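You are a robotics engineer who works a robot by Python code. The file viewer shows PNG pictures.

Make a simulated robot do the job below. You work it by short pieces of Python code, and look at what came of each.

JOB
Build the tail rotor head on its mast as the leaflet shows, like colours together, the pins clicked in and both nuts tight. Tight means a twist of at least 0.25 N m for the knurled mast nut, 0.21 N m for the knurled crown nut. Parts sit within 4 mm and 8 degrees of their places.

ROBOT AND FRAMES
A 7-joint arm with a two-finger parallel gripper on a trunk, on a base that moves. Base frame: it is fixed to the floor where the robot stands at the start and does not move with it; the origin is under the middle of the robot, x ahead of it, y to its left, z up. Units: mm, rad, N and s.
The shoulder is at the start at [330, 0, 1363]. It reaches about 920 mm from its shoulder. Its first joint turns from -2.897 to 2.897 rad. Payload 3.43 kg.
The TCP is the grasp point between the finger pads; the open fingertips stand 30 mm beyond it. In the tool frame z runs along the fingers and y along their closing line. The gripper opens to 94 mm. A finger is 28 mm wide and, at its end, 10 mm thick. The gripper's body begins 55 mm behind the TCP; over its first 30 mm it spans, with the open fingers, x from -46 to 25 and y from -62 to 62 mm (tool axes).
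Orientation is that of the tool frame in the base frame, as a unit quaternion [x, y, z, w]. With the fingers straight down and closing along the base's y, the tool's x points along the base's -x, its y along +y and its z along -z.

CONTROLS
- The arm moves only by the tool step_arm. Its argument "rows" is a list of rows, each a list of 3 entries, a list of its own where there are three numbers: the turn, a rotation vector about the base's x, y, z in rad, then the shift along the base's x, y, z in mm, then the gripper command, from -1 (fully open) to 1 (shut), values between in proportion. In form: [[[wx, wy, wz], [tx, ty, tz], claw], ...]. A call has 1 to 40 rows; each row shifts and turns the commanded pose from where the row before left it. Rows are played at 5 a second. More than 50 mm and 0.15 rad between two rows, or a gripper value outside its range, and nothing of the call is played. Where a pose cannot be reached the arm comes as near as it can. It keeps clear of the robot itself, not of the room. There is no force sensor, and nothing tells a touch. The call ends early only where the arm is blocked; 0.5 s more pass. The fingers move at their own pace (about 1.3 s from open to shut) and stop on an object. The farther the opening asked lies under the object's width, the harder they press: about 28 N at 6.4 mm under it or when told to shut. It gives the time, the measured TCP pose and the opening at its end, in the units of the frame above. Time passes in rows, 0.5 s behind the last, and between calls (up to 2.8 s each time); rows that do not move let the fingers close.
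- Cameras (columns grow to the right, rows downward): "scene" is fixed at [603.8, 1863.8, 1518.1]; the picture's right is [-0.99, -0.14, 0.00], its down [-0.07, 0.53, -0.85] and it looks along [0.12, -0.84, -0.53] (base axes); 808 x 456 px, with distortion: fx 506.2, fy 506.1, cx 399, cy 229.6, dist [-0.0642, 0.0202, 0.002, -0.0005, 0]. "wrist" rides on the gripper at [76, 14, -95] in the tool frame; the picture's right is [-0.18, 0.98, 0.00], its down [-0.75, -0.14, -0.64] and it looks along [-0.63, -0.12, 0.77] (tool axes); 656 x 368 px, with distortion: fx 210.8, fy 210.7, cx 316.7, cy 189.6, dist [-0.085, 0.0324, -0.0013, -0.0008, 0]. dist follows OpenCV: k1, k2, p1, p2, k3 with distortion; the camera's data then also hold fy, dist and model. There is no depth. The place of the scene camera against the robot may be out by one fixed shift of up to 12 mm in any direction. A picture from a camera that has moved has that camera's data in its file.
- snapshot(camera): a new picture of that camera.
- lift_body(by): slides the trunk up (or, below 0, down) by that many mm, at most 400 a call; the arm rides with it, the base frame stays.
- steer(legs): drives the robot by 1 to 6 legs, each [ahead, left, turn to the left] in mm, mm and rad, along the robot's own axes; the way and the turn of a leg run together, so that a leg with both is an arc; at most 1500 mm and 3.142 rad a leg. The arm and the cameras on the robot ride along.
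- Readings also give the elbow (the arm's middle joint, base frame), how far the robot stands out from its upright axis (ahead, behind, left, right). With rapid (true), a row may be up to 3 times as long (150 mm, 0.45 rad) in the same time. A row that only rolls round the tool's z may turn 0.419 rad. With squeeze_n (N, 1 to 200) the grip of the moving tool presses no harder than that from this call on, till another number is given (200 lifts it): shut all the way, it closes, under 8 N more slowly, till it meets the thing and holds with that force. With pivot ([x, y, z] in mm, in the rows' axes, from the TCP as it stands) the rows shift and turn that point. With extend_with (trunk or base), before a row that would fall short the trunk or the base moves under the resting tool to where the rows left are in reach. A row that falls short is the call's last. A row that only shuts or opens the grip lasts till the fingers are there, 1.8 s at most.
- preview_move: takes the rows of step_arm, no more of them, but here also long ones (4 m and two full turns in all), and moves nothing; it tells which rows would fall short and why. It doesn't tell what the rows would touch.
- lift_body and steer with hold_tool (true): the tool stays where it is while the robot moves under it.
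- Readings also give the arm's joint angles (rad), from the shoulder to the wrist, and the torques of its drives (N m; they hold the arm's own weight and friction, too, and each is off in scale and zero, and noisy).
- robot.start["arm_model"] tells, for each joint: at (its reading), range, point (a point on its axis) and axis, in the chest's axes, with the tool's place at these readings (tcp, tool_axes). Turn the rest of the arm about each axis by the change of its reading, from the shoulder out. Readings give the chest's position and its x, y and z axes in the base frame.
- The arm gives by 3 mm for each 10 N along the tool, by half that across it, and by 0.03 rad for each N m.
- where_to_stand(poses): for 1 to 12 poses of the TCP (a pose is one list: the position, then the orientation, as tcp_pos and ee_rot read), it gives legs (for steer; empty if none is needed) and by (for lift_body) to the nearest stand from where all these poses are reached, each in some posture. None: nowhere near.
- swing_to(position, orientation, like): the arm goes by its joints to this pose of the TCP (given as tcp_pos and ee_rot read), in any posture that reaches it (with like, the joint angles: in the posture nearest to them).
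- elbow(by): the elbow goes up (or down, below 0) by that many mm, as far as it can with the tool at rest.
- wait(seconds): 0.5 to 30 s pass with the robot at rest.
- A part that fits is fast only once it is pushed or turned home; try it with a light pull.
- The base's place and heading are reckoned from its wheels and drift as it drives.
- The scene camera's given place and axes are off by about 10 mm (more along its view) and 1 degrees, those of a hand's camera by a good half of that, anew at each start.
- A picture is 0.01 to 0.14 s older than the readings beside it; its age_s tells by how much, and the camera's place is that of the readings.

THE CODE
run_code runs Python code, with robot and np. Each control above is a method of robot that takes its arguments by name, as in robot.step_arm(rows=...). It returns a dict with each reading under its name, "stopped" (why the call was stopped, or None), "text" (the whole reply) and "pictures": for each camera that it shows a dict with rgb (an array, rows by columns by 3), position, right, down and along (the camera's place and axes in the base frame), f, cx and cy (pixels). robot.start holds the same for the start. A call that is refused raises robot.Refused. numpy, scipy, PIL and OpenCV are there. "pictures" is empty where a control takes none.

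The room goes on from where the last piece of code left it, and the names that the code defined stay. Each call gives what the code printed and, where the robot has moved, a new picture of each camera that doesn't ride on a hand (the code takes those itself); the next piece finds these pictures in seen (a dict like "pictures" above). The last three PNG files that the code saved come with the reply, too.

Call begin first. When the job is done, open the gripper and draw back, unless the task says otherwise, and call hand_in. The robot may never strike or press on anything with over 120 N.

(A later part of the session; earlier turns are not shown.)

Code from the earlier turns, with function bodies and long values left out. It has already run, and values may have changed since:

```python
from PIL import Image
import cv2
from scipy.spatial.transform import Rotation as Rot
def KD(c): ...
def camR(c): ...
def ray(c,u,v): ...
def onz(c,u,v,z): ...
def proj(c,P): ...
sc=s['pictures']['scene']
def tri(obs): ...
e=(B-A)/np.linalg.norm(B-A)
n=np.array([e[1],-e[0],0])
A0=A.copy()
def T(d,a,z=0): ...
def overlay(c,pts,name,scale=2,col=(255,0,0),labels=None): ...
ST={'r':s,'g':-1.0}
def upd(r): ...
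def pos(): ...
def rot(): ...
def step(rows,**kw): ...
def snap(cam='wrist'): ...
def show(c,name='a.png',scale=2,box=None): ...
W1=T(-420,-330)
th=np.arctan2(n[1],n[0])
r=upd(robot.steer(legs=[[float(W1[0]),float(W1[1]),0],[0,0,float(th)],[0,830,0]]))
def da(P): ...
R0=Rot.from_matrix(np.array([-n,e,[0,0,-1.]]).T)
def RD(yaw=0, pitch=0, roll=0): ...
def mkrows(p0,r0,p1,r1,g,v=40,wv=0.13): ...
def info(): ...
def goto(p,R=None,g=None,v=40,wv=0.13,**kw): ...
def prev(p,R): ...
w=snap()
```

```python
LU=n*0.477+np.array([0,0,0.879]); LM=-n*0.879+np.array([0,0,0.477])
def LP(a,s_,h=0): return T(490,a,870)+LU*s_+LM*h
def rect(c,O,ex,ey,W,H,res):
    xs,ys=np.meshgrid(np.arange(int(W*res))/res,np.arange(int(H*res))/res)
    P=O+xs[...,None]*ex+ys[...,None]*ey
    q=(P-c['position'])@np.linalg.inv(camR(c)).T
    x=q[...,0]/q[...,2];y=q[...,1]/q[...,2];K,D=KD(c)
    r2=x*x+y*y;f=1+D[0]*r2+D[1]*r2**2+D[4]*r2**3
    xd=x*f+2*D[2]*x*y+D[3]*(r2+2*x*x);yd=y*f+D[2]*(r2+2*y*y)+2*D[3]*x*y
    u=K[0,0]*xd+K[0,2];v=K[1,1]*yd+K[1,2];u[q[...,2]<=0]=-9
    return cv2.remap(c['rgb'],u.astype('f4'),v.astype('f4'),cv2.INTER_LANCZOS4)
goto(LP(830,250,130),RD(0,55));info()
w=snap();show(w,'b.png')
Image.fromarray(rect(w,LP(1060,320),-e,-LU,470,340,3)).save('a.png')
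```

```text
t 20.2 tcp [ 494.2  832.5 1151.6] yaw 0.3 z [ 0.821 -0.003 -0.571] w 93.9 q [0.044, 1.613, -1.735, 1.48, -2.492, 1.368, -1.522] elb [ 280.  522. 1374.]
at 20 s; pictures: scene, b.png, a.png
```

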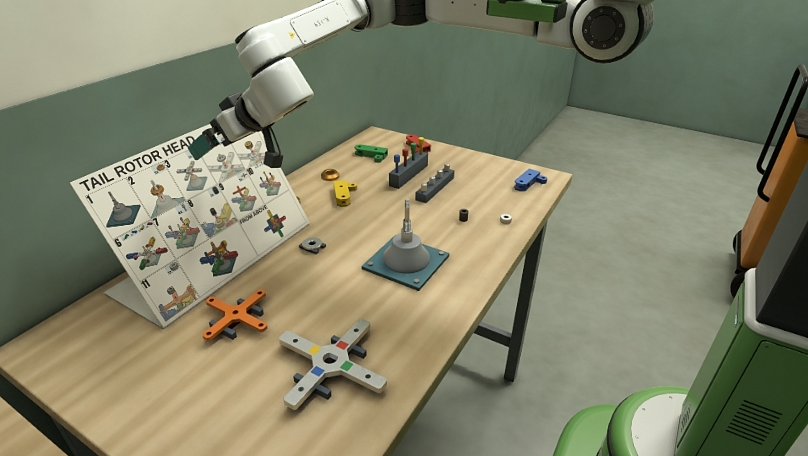

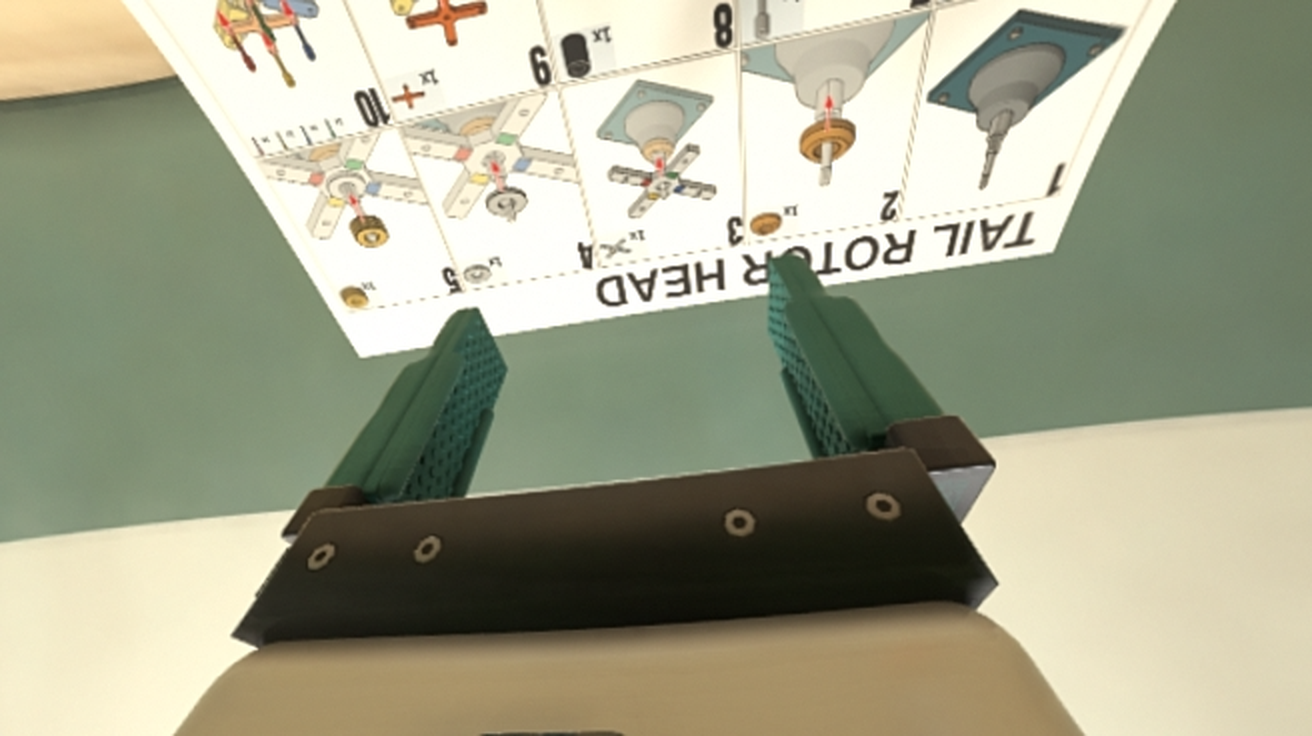

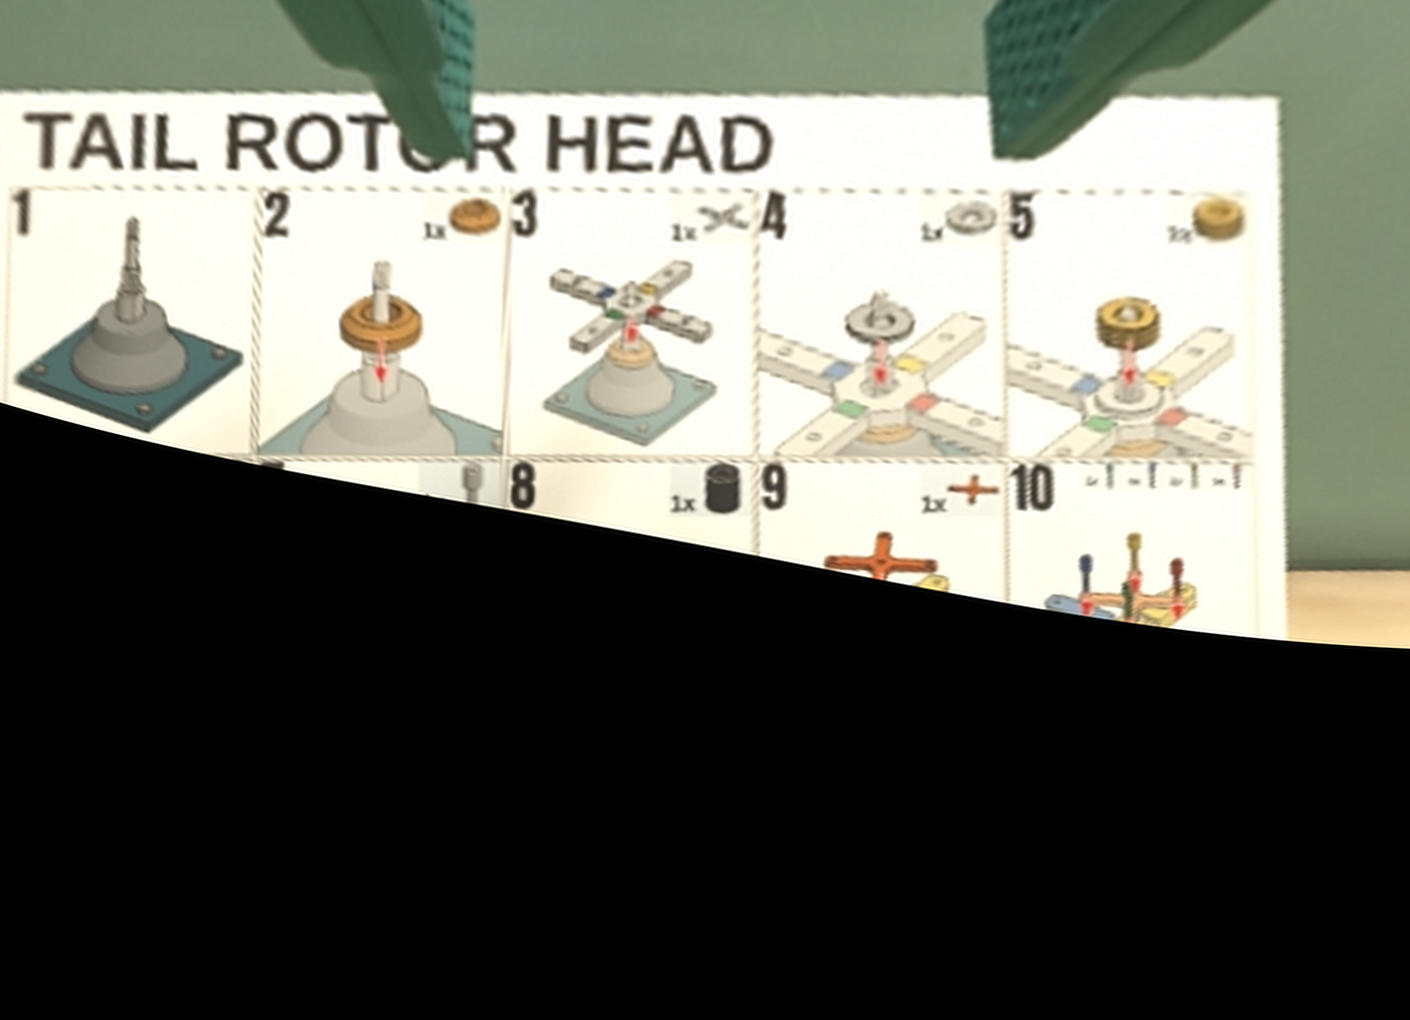

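```python
LS={}
def lshot(a,s_,h=75):
    goto(LP(a,s_,h),RD(0,52)); c=snap(); c['tcp']=pos(); c['rot']=rot(); LS[(a,s_)]=c; info(); return c
for a_,s_ in [(920,235),(750,235),(730,155),(850,155),(980,155)]:
    lshot(a_,s_)
def lrect(k,a,s_,W=200,H=110,res=6): return rect(LS[k],LP(a+W/2,s_+H/2),-e,-LU,W,H,res)
Image.fromarray(np.vstack([lrect((920,235),930,212,260,100),lrect((750,235),740,212,260,100)])).save('a.png')
Image.fromarray(np.vstack([lrect((980,155),980,122,180,100,7),lrect((850,155),860,122,180,100,7)])).save('b.png')
Image.fromarray(lrect((730,155),730,122,190,100,8)).save('c.png')
```

```text
t 21.3 tcp [ 536.1  918.  1110.3] yaw -0.1 z [ 0.787 -0.003 -0.617] w 93.9 q [-0.237, 1.503, -1.696, 0.948, -2.463, 1.19, -1.689] elb [ 258.  620. 1333.]
t 23.5 tcp [ 536.5  750.3 1114.3] yaw -0.2 z [ 0.787 -0.001 -0.618] w 93.9 q [0.223, 1.553, -1.756, 1.473, -2.498, 1.211, -1.613] elb [ 279.  454. 1355.]
t 24.5 tcp [ 497.3  729.7 1044.1] yaw 0.2 z [ 0.789  0.004 -0.615] w 93.9 q [0.269, 1.468, -1.861, 1.593, -2.644, 1.229, -1.466] elb [ 276.  434. 1318.]
t 25.8 tcp [ 497.7  850.7 1041.1] yaw -0.4 z [ 0.786 -0.007 -0.619] w 93.9 q [-0.051, 1.405, -1.77, 1.265, -2.615, 1.26, -1.51] elb [ 270.  552. 1301.]
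t 27.1 tcp [ 499.8  979.4 1040.4] yaw 0.3 z [ 0.79   0.007 -0.613] w 93.9 q [-0.456, 1.396, -1.709, 0.703, -2.522, 1.117, -1.634] elb [ 220.  691. 1290.]
at 27 s; pictures: scene, a.png, b.png, c.png
```

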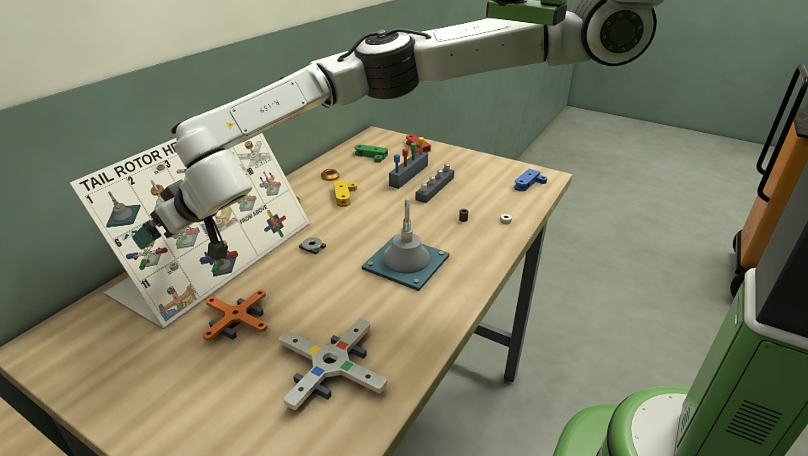

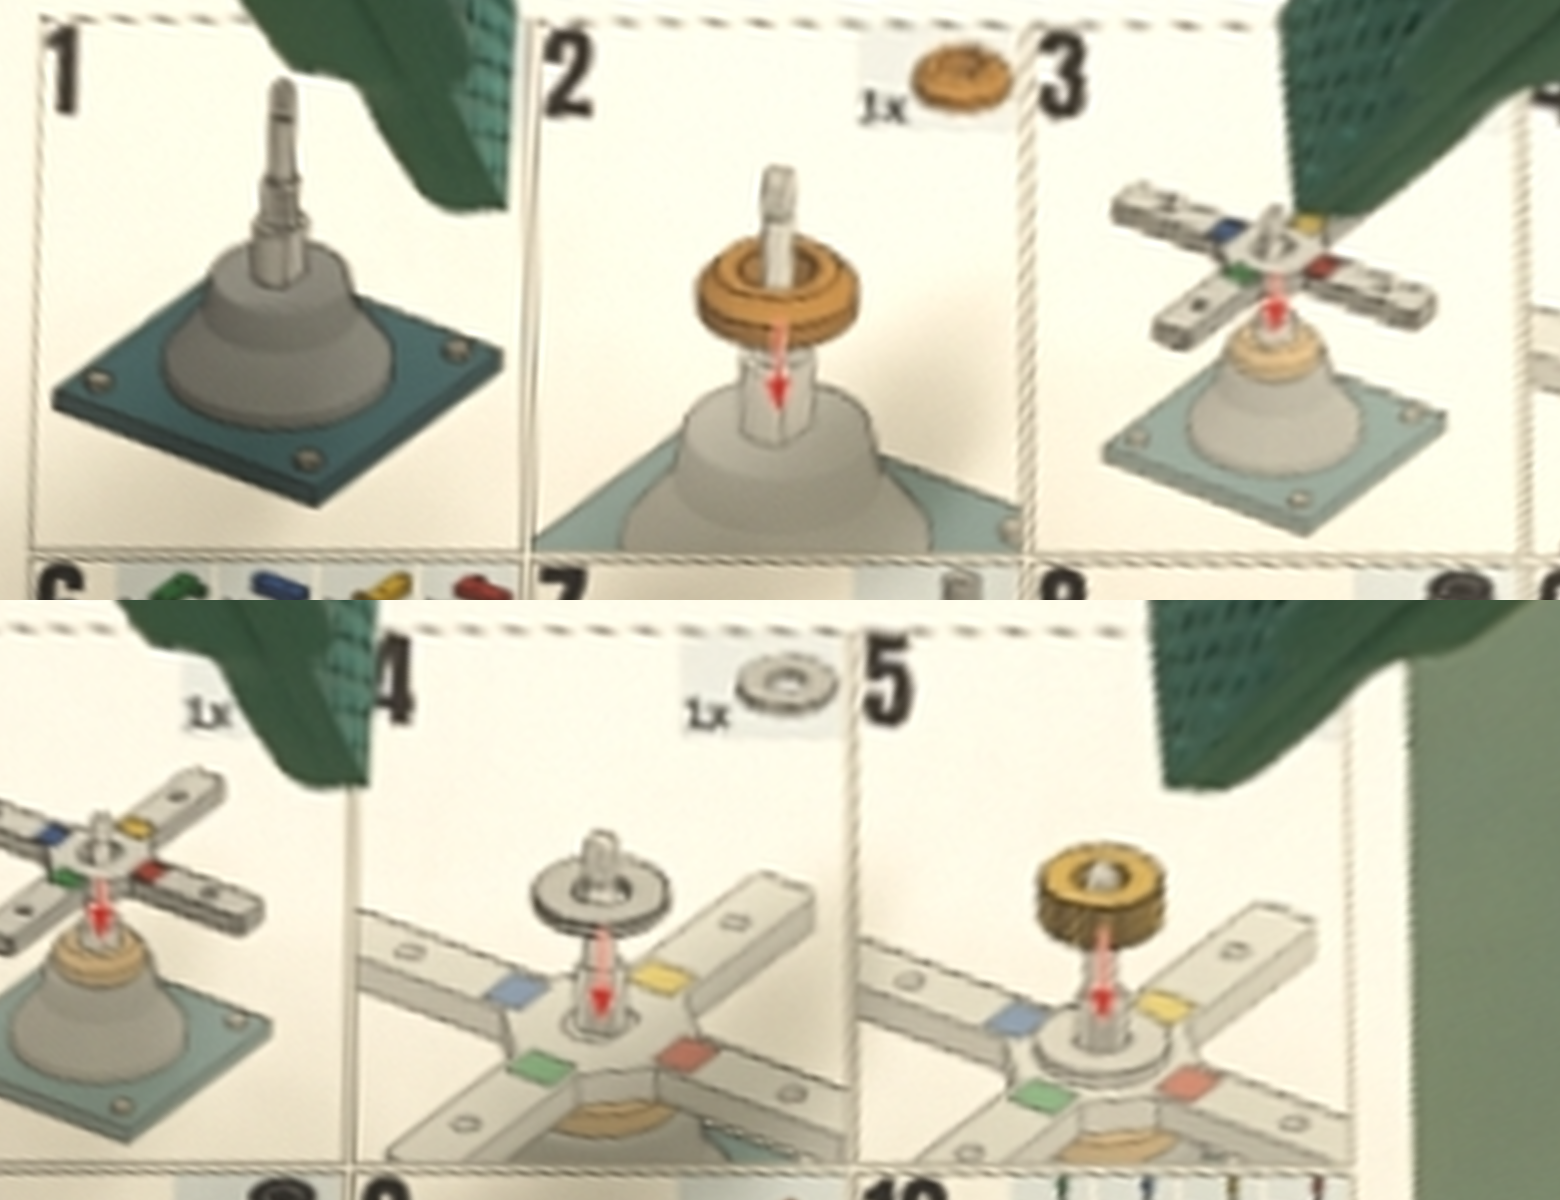

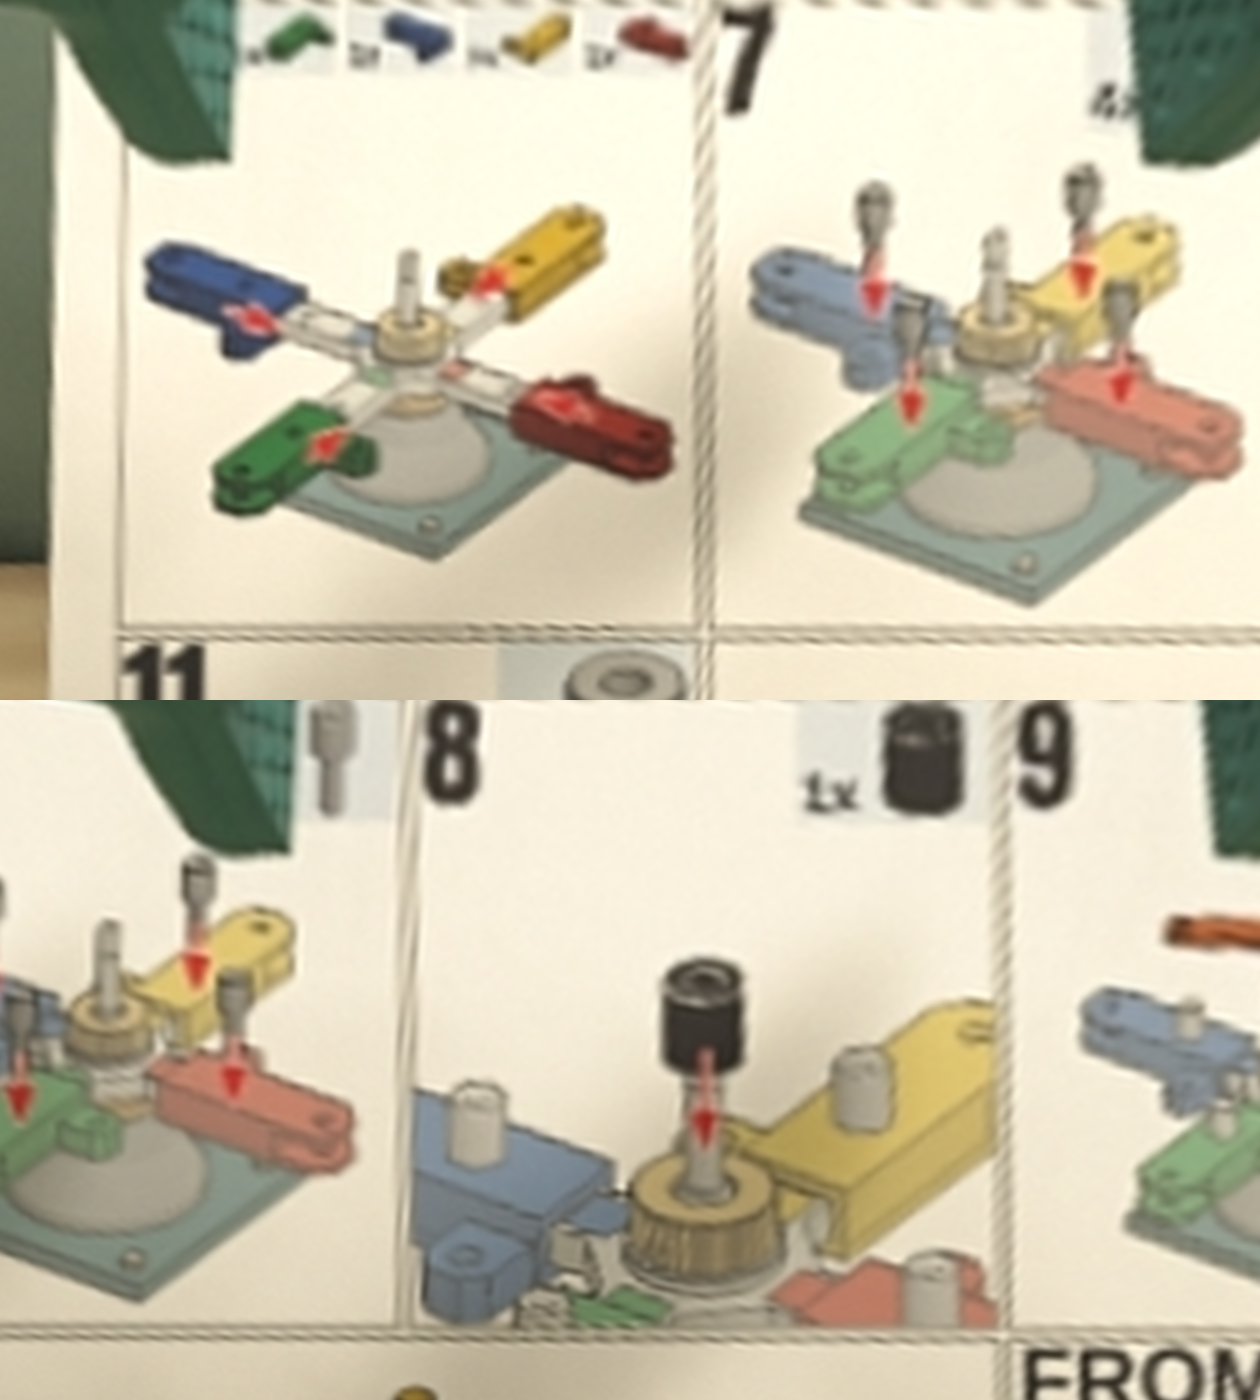

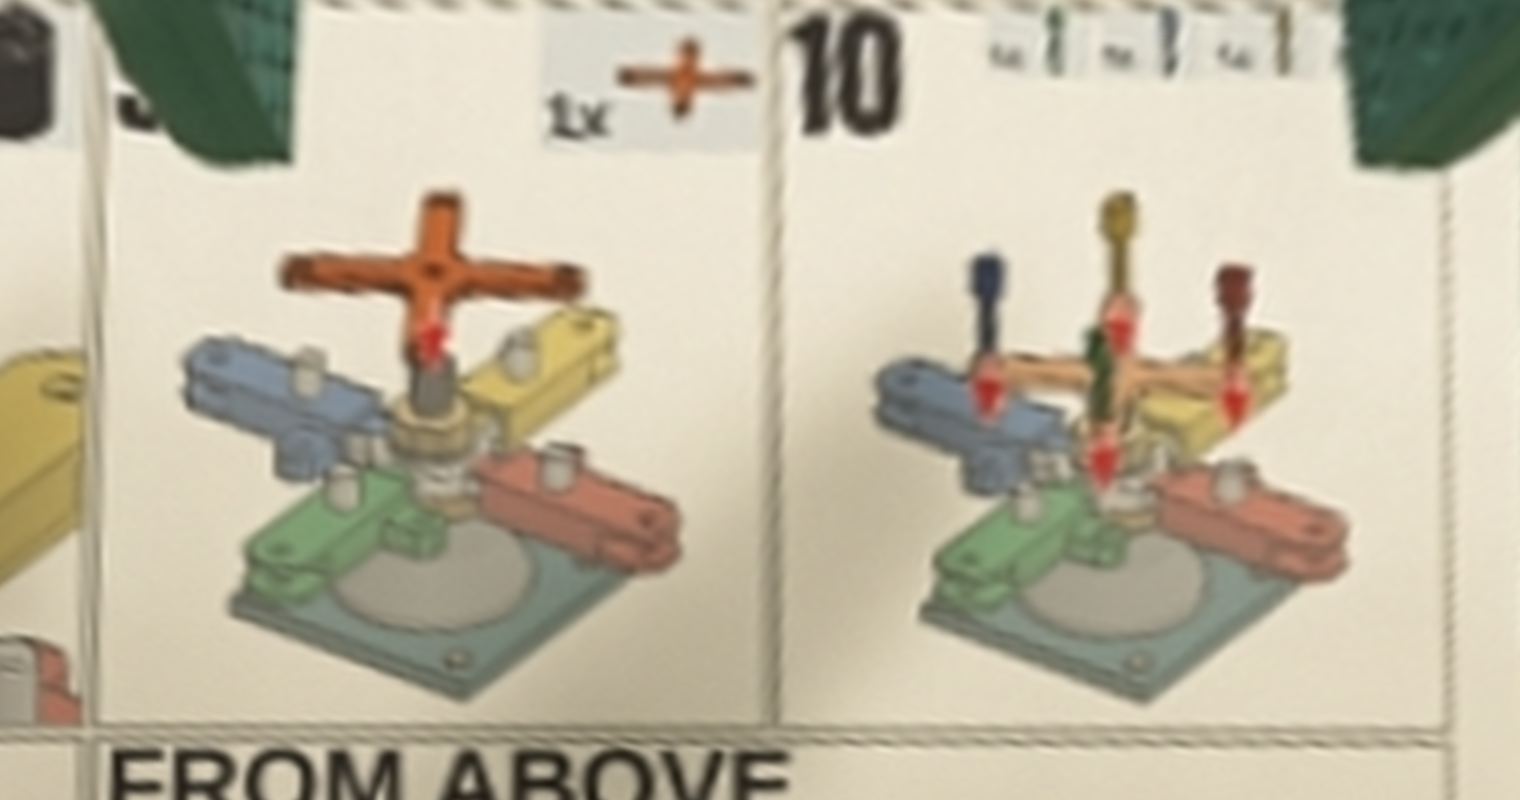

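```python
def lshot(a,s_,h=75,p=46):
    goto(LP(a,s_,h),RD(0,p)); c=snap(); c['tcp']=pos(); c['rot']=rot(); LS[(a,s_)]=c; info(); return c
for a_,s_ in [(1000,80),(890,80),(740,80)]:
    lshot(a_,s_,78)
Image.fromarray(lrect((1000,80),1020,36,110,100,10)).save('a.png')
Image.fromarray(lrect((890,80),895,36,150,100,10)).save('b.png')
Image.fromarray(lrect((740,80),745,36,150,100,10)).save('c.png')
goto(LP(740,200,160),RD(0,30));info()
```

```text
t 28.1 tcp [ 460.7 1000.3  976.9] yaw -0.3 z [ 0.72  -0.001 -0.694] w 93.9 q [-0.588, 1.3, -1.651, 0.497, -2.47, 1.052, -1.686] elb [ 184.  729. 1257.]
t 29.2 tcp [457.  891.5 978.9] yaw -0.2 z [ 0.72   0.001 -0.694] w 93.9 q [-0.197, 1.398, -1.883, 1.141, -2.468, 1.189, -1.435] elb [ 258.  607. 1283.]
t 30.4 tcp [458.8 740.9 978.9] yaw 0.3 z [ 0.72  -0.003 -0.694] w 93.9 q [0.176, 1.489, -2.012, 1.566, -2.541, 1.175, -1.333] elb [ 278.  468. 1311.]
t 32.3 tcp [ 442.1  738.7 1120.5] yaw 0.1 z [ 0.5   -0.002 -0.866] w 93.9 q [0.279, 1.735, -1.806, 1.607, -1.946, 1.227, -1.693] elb [ 273.  433. 1403.]
at 32 s; pictures: scene, a.png, b.png, c.png
```

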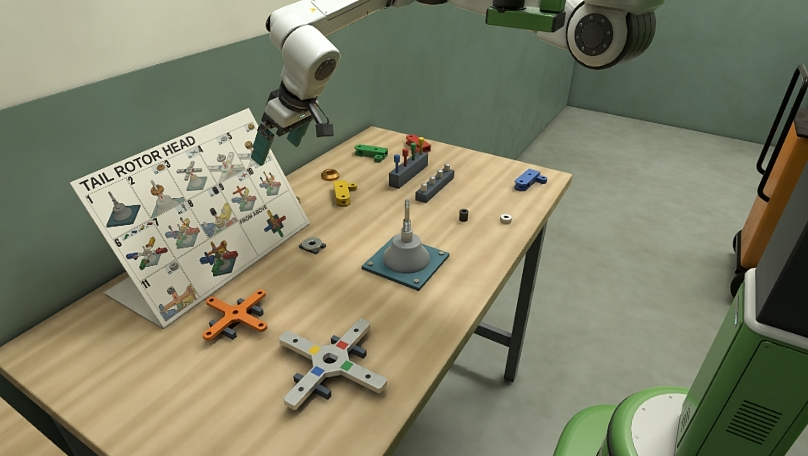

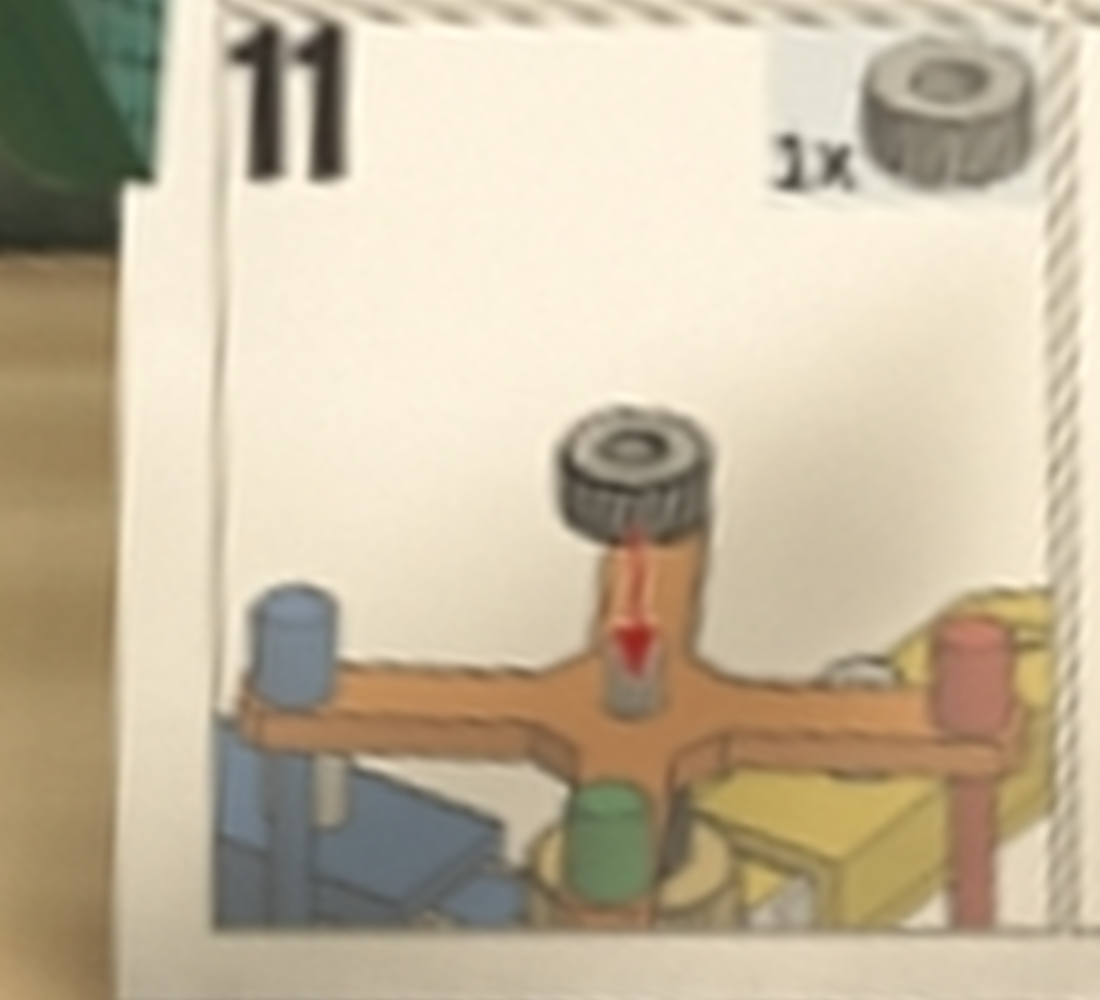

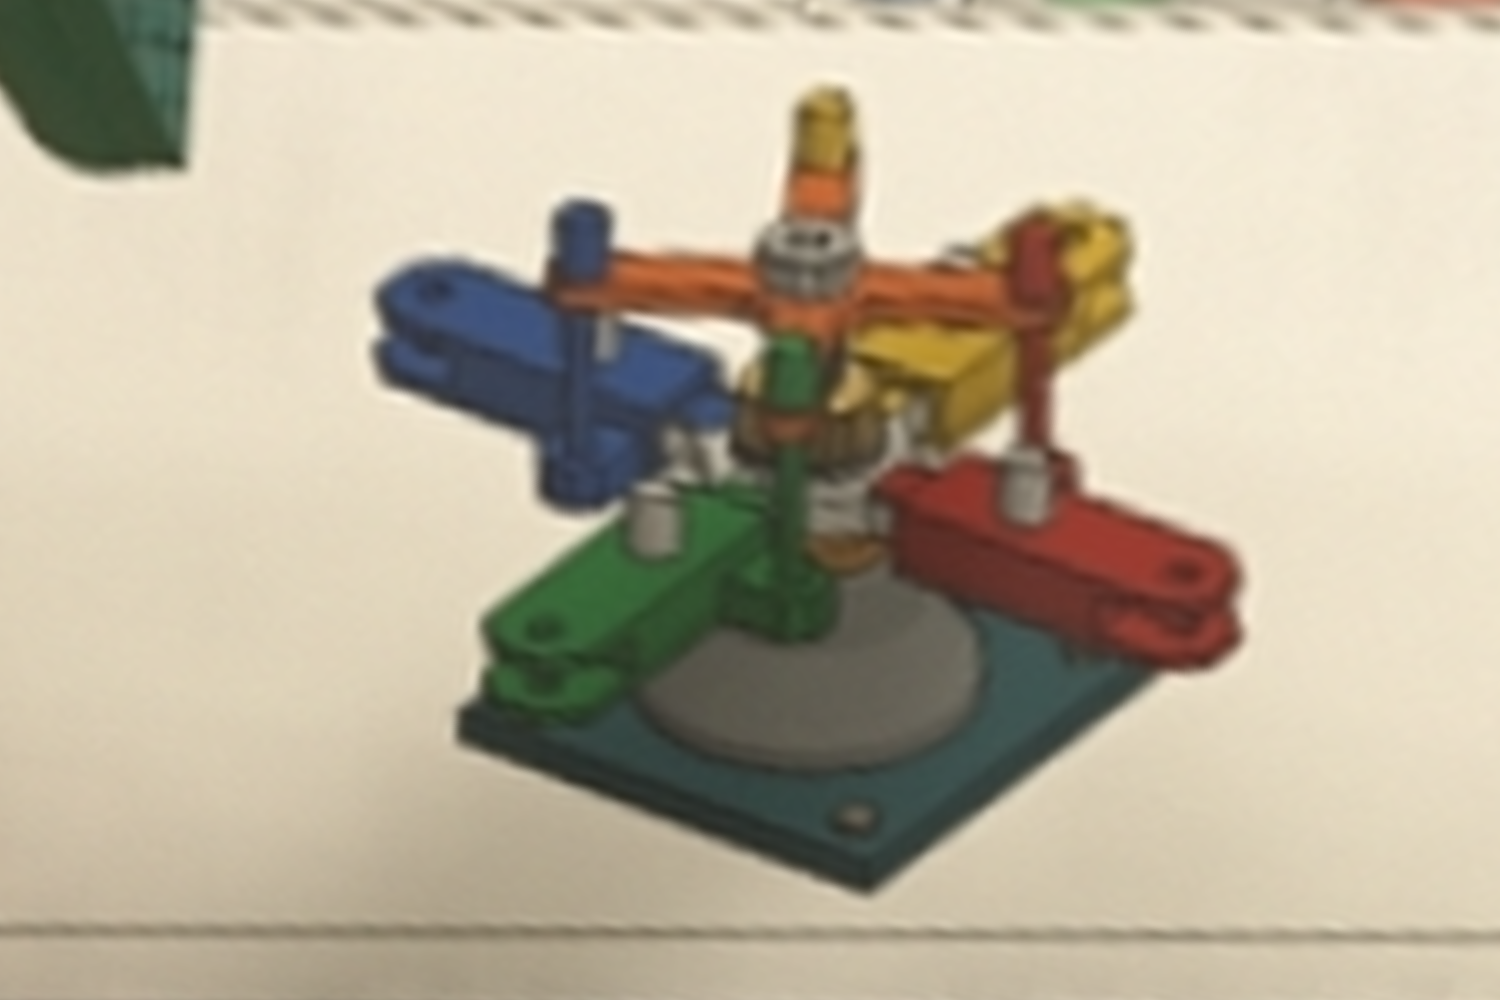

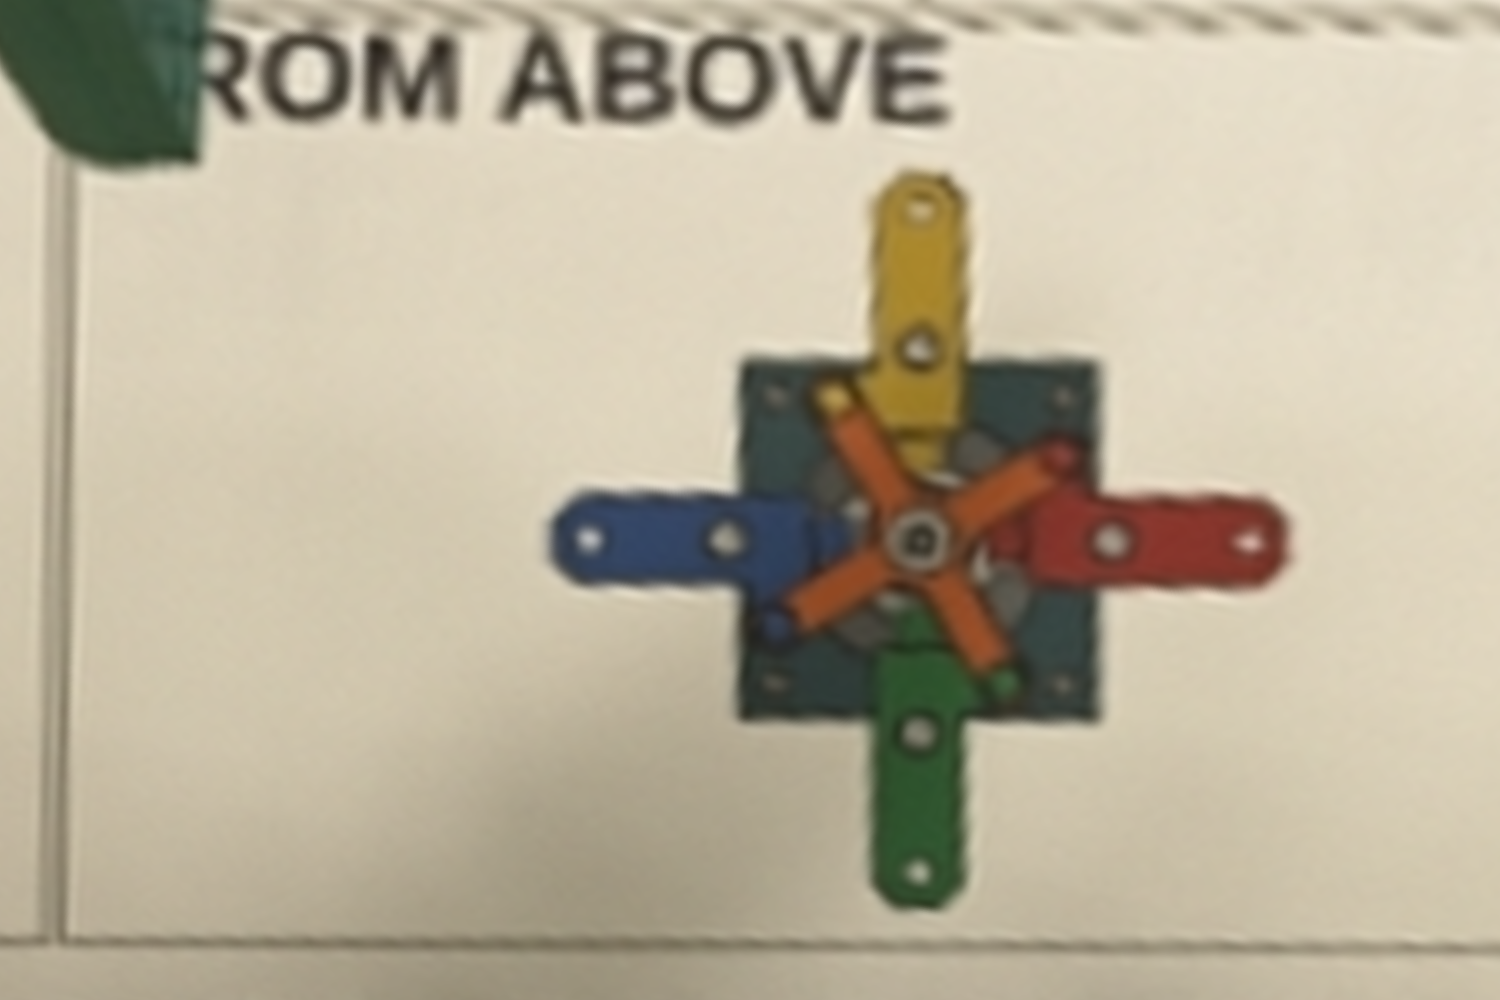

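```python
goto(T(260,660,1130),RD());info()
w=snap();show(w,'b.png')
def pr():
    r=ST['r'];print(da(pos()).round(2),np.degrees((rot()*R0.inv()).as_rotvec()).round(2),r['joint angles'],r['chest position'],r['robot x, y, heading'],r['joint torques'])
pr()
for i in range(3):
    step([[[0,0,0],[0,0,0],-1]]);pr()
for i in range(4):
    step([[[0,0,0],n*1.0,-1]]);pr()
for i in range(4):
    step([[[0,0,0],-n*1.0,-1]]);pr()
c=snap();print({k:v for k,v in c.items() if k!='rgb'}); print(ST['r']['tcp_pos'],ST['r']['ee_rot'])
print(rot().inv().apply(c['position']-pos()), rot().inv().as_matrix()@camR(c))
```

```text
t 33.8 tcp [ 262.2  661.8 1131.6] yaw -0.2 z [ 0.003  0.007 -1.   ] w 93.9 q [0.552, 1.728, -1.731, 1.998, -1.496, 1.356, -1.71] elb [ 240.  339. 1402.]
[ 262.21  661.77 1131.6 ] [ 0.29 -0.29 -0.2 ] [0.552, 1.728, -1.731, 1.998, -1.496, 1.356, -1.71] [389.7, 957.9, 1350.5] [82.8, 1079.0, -0.379] [2.08, 15.35, 11.15, 0.52, 1.08, 0.25, 0.06]
[ 260.61  661.44 1131.9 ] [ 0.34 -0.07 -0.2 ] [0.553, 1.726, -1.731, 1.995, -1.492, 1.356, -1.714] [389.6, 957.8, 1350.5] [82.7, 1078.9, -0.379] [0.24, 15.67, 10.74, 0.76, 1.14, 0.21, -0.05]
[ 260.61  661.44 1131.9 ] [ 0.36  0.05 -0.2 ] [0.552, 1.726, -1.731, 1.993, -1.492, 1.356, -1.714] [389.5, 957.7, 1350.5] [82.7, 1078.9, -0.379] [1.23, 15.24, 11.47, 0.32, 1.01, 0.21, -0.01]
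[ 260.67  661.57 1131.8 ] [ 0.36  0.05 -0.2 ] [0.552, 1.726, -1.731, 1.993, -1.492, 1.356, -1.714] [389.5, 957.7, 1350.5] [82.7, 1078.9, -0.379] [1.04, 15.01, 11.35, 0.57, 1.18, 0.01, -0.02]
[ 262.88  660.64 1131.1 ] [ 0.34 -0.07 -0.2 ] [0.555, 1.724, -1.731, 1.993, -1.492, 1.356, -1.716] [389.5, 957.7, 1350.5] [82.7, 1078.9, -0.379] [0.88, 14.91, 11.06, 0.88, 1.16, 0.06, -0.1]
[ 264.57  658.63 1130.5 ] [ 0.36  0.05 -0.2 ] [0.555, 1.724, -1.733, 1.988, -1.492, 1.356, -1.723] [389.6, 957.7, 1350.5] [82.7, 1078.9, -0.379] [0.53, 15.27, 11.37, 0.59, 1.1, 0.16, 0.0]
[ 265.1   659.71 1130.7 ] [ 0.36  0.05 -0.09] [0.555, 1.723, -1.733, 1.983, -1.492, 1.356, -1.728] [389.6, 957.7, 1350.5] [82.7, 1078.9, -0.379] [1.2, 16.04, 11.05, 0.35, 1.18, 0.17, -0.01]
[ 265.1   659.71 1130.6 ] [ 0.34 -0.07 -0.2 ] [0.555, 1.723, -1.735, 1.983, -1.492, 1.356, -1.728] [389.5, 957.8, 1350.5] [82.7, 1078.9, -0.379] [0.84, 15.05, 10.83, 0.01, 0.94, 0.07, -0.08]
[ 265.19  659.74 1130.3 ] [ 0.34 -0.07 -0.09] [0.555, 1.723, -1.735, 1.983, -1.494, 1.356, -1.728] [389.5, 957.7, 1350.5] [82.7, 1078.9, -0.379] [1.22, 15.65, 10.83, 0.62, 1.13, 0.1, 0.06]
[ 263.59  659.96 1130.9 ] [ 0.34 -0.07 -0.2 ] [0.555, 1.723, -1.733, 1.986, -1.494, 1.356, -1.723] [389.5, 957.8, 1350.5] [82.7, 1078.9, -0.379] [0.57, 16.71, 11.25, 1.27, 1.1, 0.11, -0.05]
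[ 263.11  659.54 1130.4 ] [ 0.34 -0.07 -0.09] [0.557, 1.723, -1.733, 1.99, -1.494, 1.356, -1.723] [389.5, 957.7, 1350.5] [82.7, 1078.9, -0.379] [1.5, 15.63, 11.0, 0.6, 1.02, 0.1, 0.0]
[ 263.15  659.45 1130.4 ] [ 0.34 -0.07 -0.09] [0.557, 1.723, -1.735, 1.99, -1.494, 1.356, -1.723] [389.5, 957.7, 1350.5] [82.7, 1078.9, -0.379] [0.91, 15.12, 11.43, 1.23, 1.2, 0.18, 0.05]
{'position': array([ 713.7, 1015. , 1225.7]), 'right': array([0.5428, 0.8398, 0.0043]), 'down': array([ 0.6436, -0.4193,  0.6404]), 'along': array([ 0.5396, -0.3449, -0.768 ]), 'f': 210.8, 'cx': 316.7, 'cy': 189.6, 'fy': 210.7, 'dist': array([-0.085 ,  0.0324, -0.0013, -0.0008,  0.    ]), 'model': 'radial', 'age_s': 0.04}
[778.7, 974.1, 1130.4] [0.193, 0.981, 0.003, 0.0]
[ 75.75952618  13.78961234 -95.13275348] [[-0.18421718 -0.75372812 -0.63092692]
 [ 0.98284118 -0.14047038 -0.11930575]
 [ 0.00127383 -0.64211184  0.76658041]]
at 38 s; pictures: scene, b.png
```

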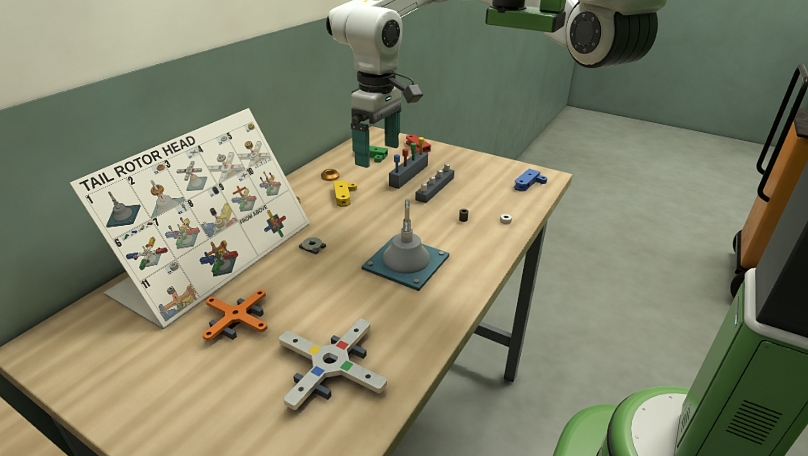

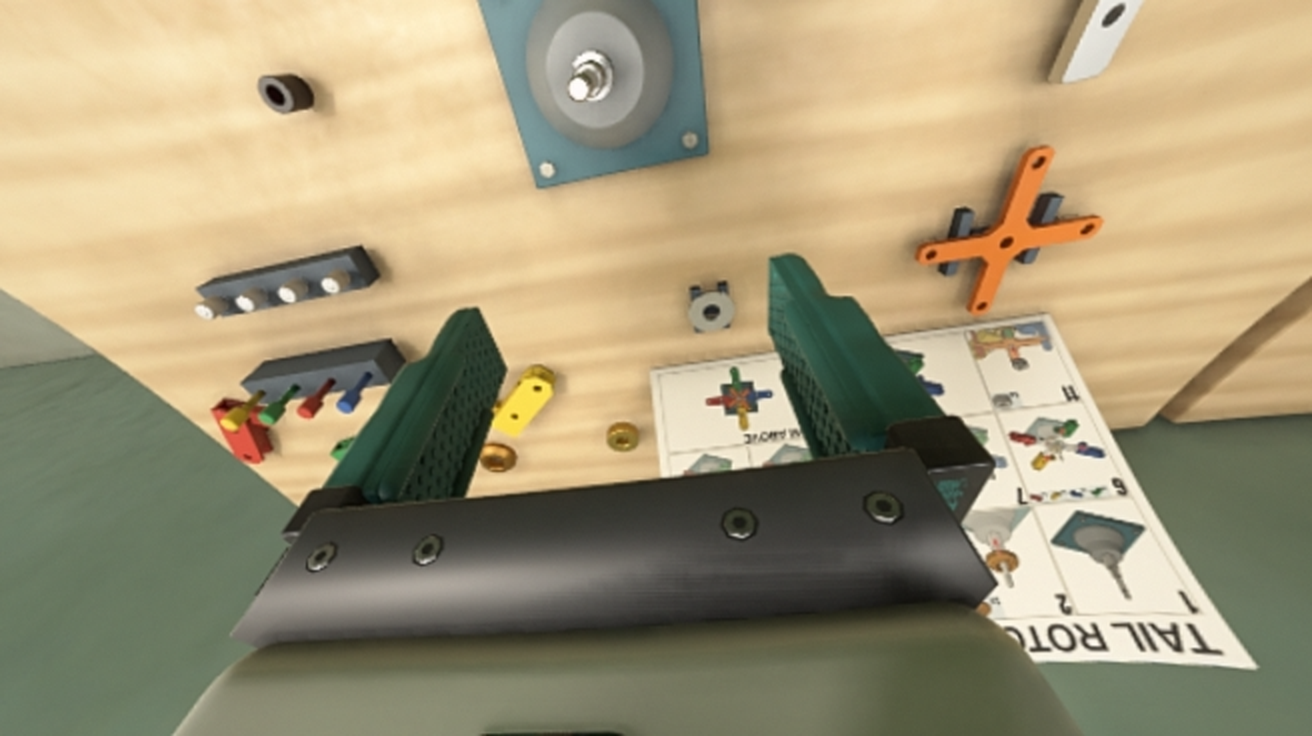

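```python
import time,pickle
CMD={'p':None,'R':None}
CMD['p']=pos();CMD['R']=rot()
_step=step
def step(rows,**kw):
    r=_step(rows,**kw)
    if r['stopped']:
        CMD['p']=pos();CMD['R']=rot()
    else:
        for x in rows:
            CMD['p']=CMD['p']+np.array(x[1],float);CMD['R']=Rot.from_rotvec(x[0])*CMD['R']
    return r
def goto(p=None,R=None,g=None,v=40,wv=0.13,settle=1,**kw):
    R=CMD['R'] if R is None else R; g=ST['g'] if g is None else g; p=CMD['p'] if p is None else p
    rows=mkrows(CMD['p'],CMD['R'],p,R,g,v,wv)+[[[0,0,0],[0,0,0],g]]*settle
    while rows:
        r=step(rows[:40],**kw); rows=rows[40:]
        if r['stopped']: break
    return r
def shot():
    c=snap(); c['tcp']=pos(); c['rot']=rot(); c['cp']=CMD['p'].copy(); c['cR']=CMD['R']; c['q']=ST['r']['joint angles']; c['w']=ST['r']['width']; return c
def err(): print('read-cmd',(da(pos())-da(CMD['p'])).round(1),np.degrees((rot()*CMD['R'].inv()).as_rotvec()).round(2))
MV=[]
M=np.array([200,660])
def aim(M,yaw,fw,z,pitch=0,side=0):
    y=np.radians(yaw); return T(M[0]+fw*np.cos(y)-side*np.sin(y),M[1]+fw*np.sin(y)+side*np.cos(y),z),RD(yaw,pitch)
for yaw,fw,z in [(0,-30,1090),(0,0,1080),(-45,-20,1085),(-90,-20,1085),(-135,-20,1085),(-180,-20,1085),(-225,-20,1085),(-135,10,1130),(-45,10,1130),(45,-20,1085)]:
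    goto(*aim(M,yaw,fw,z),wv=0.14);MV.append(shot());info();err()
def sheet(ims,name,cols=3,scale=1):
    ims=[(c['rgb'] if isinstance(c,dict) else c) for c in ims]
    h=max(i.shape[0] for i in ims);w_=max(i.shape[1] for i in ims)
    rows=-(-len(ims)//cols);S=np.zeros((rows*h,cols*w_,3),np.uint8)
    for i,m in enumerate(ims): S[i//cols*h:i//cols*h+m.shape[0],i%cols*w_:i%cols*w_+m.shape[1]]=m
    show(S,name,scale)
sheet([c['rgb'][:260,130:530] for c in MV],'a.png',4,1)
```

```text
t 39.4 tcp [ 169.2  660.6 1090. ] yaw 0.0 z [ 0.002  0.    -1.   ] w 93.9 q [0.501, 1.682, -1.82, 2.246, -1.641, 1.309, -1.398] elb [ 250.  354. 1384.]
read-cmd [-0.8  0.6  0. ] [-0.02 -0.11  0.02]
t 39.9 tcp [ 199.3  659.7 1078.1] yaw 0.3 z [-0.002 -0.002 -1.   ] w 93.9 q [0.515, 1.667, -1.841, 2.157, -1.641, 1.295, -1.499] elb [ 248.  345. 1376.]
read-cmd [-0.7 -0.3 -1.9] [-0.09  0.13  0.27]
t 41.7 tcp [ 186.4  675.9 1085.1] yaw -45.1 z [-0.001 -0.004 -1.   ] w 93.9 q [0.471, 1.651, -1.81, 2.173, -1.637, 1.33, -0.651] elb [ 254.  364. 1371.]
read-cmd [0.5 1.7 0.1] [-0.19  0.13 -0.08]
t 43.2 tcp [ 199.5  680.8 1085.2] yaw -89.8 z [-0.006  0.002 -1.   ] w 93.9 q [0.469, 1.627, -1.796, 2.124, -1.634, 1.347, 0.086] elb [ 260.  363. 1364.]
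read-cmd [-0.5  0.8  0.2] [0.22 0.29 0.16]
t 44.7 tcp [ 213.5  674.  1083.6] yaw -135.2 z [-0.004 -0.001 -1.   ] w 93.9 q [0.499, 1.634, -1.768, 2.1, -1.613, 1.368, 0.82] elb [ 253.  354. 1356.]
read-cmd [-0.7 -0.2 -1.4] [ 0.07  0.25 -0.23]
t 46.3 tcp [ 219.8  661.5 1084.9] yaw 179.9 z [ 0.    -0.002 -1.   ] w 93.9 q [0.545, 1.63, -1.765, 2.108, -1.62, 1.375, 1.569] elb [ 243.  336. 1355.]
read-cmd [-0.2  1.5 -0.1] [-0.11  0.02 -0.09]
t 47.9 tcp [ 214.   647.2 1083.9] yaw 135.0 z [ 0.  0. -1.] w 93.9 q [0.586, 1.618, -1.758, 2.145, -1.635, 1.388, 2.347] elb [ 237.  323. 1350.]
read-cmd [-0.1  1.4 -1.1] [-0.    0.    0.01]
t 50.8 tcp [ 193.4  653.1 1129. ] yaw -135.1 z [ 0.002  0.001 -1.   ] w 93.9 q [0.574, 1.688, -1.66, 2.21, -1.531, 1.431, 0.848] elb [ 239.  330. 1380.]
read-cmd [ 0.5  0.1 -1. ] [ 0.02 -0.11 -0.1 ]
t 53.7 tcp [ 208.4  653.3 1130.8] yaw -44.8 z [ 0.  0. -1.] w 93.9 q [0.579, 1.669, -1.649, 2.168, -1.532, 1.452, -0.771] elb [ 238.  328. 1372.]
read-cmd [1.3 0.4 0.8] [ 0.   -0.    0.17]
t 56.5 tcp [ 185.6  646.6 1086.5] yaw 45.2 z [-0.002 -0.001 -1.   ] w 93.9 q [0.578, 1.628, -1.761, 2.229, -1.641, 1.386, -2.276] elb [ 240.  323. 1355.]
read-cmd [-0.3  0.8  1.5] [-0.02  0.11  0.24]
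at 57 s; pictures: scene, a.png
```

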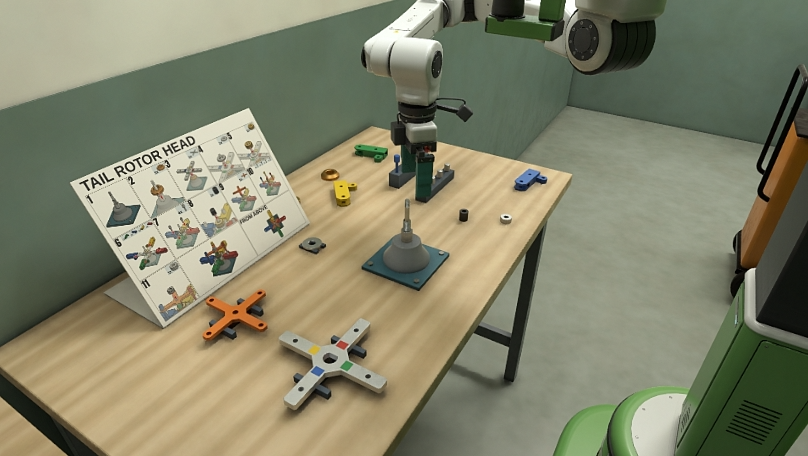

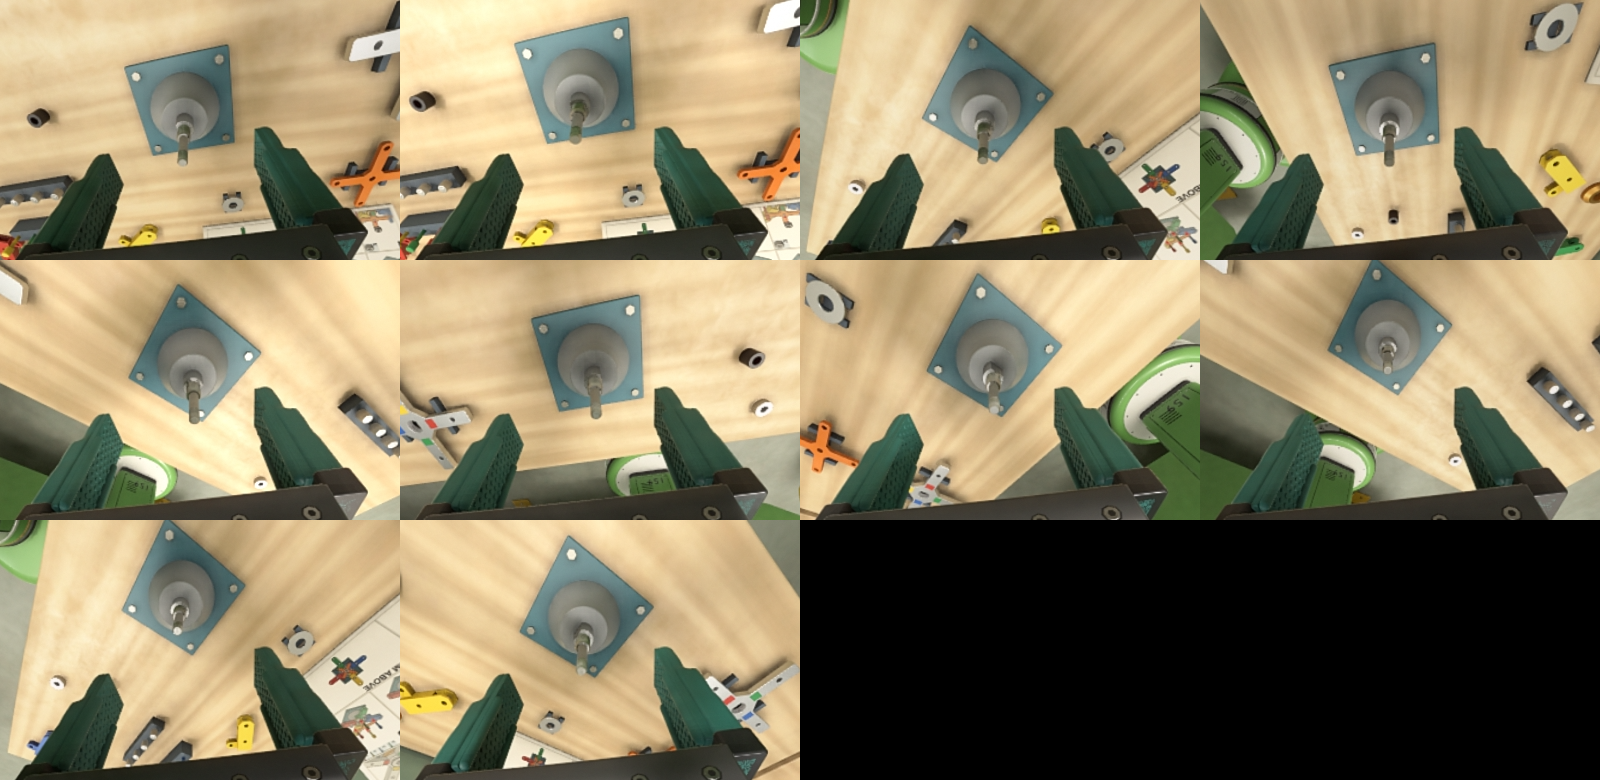

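```python
def top(c,d,a,z,W=200,H=None,res=3):
    H=H or W
    return rect(c,T(d+H/2,a+W/2,z),-e,-n,W,H,res)
sheet([top(c,200,660,878,180,res=2.2) for c in MV],'a.png',4)
Image.fromarray(top(MV[0],300,640,870,1000,600,res=1.6)).save('b.png')
```

```text
at 57 s; pictures: a.png, b.png
```

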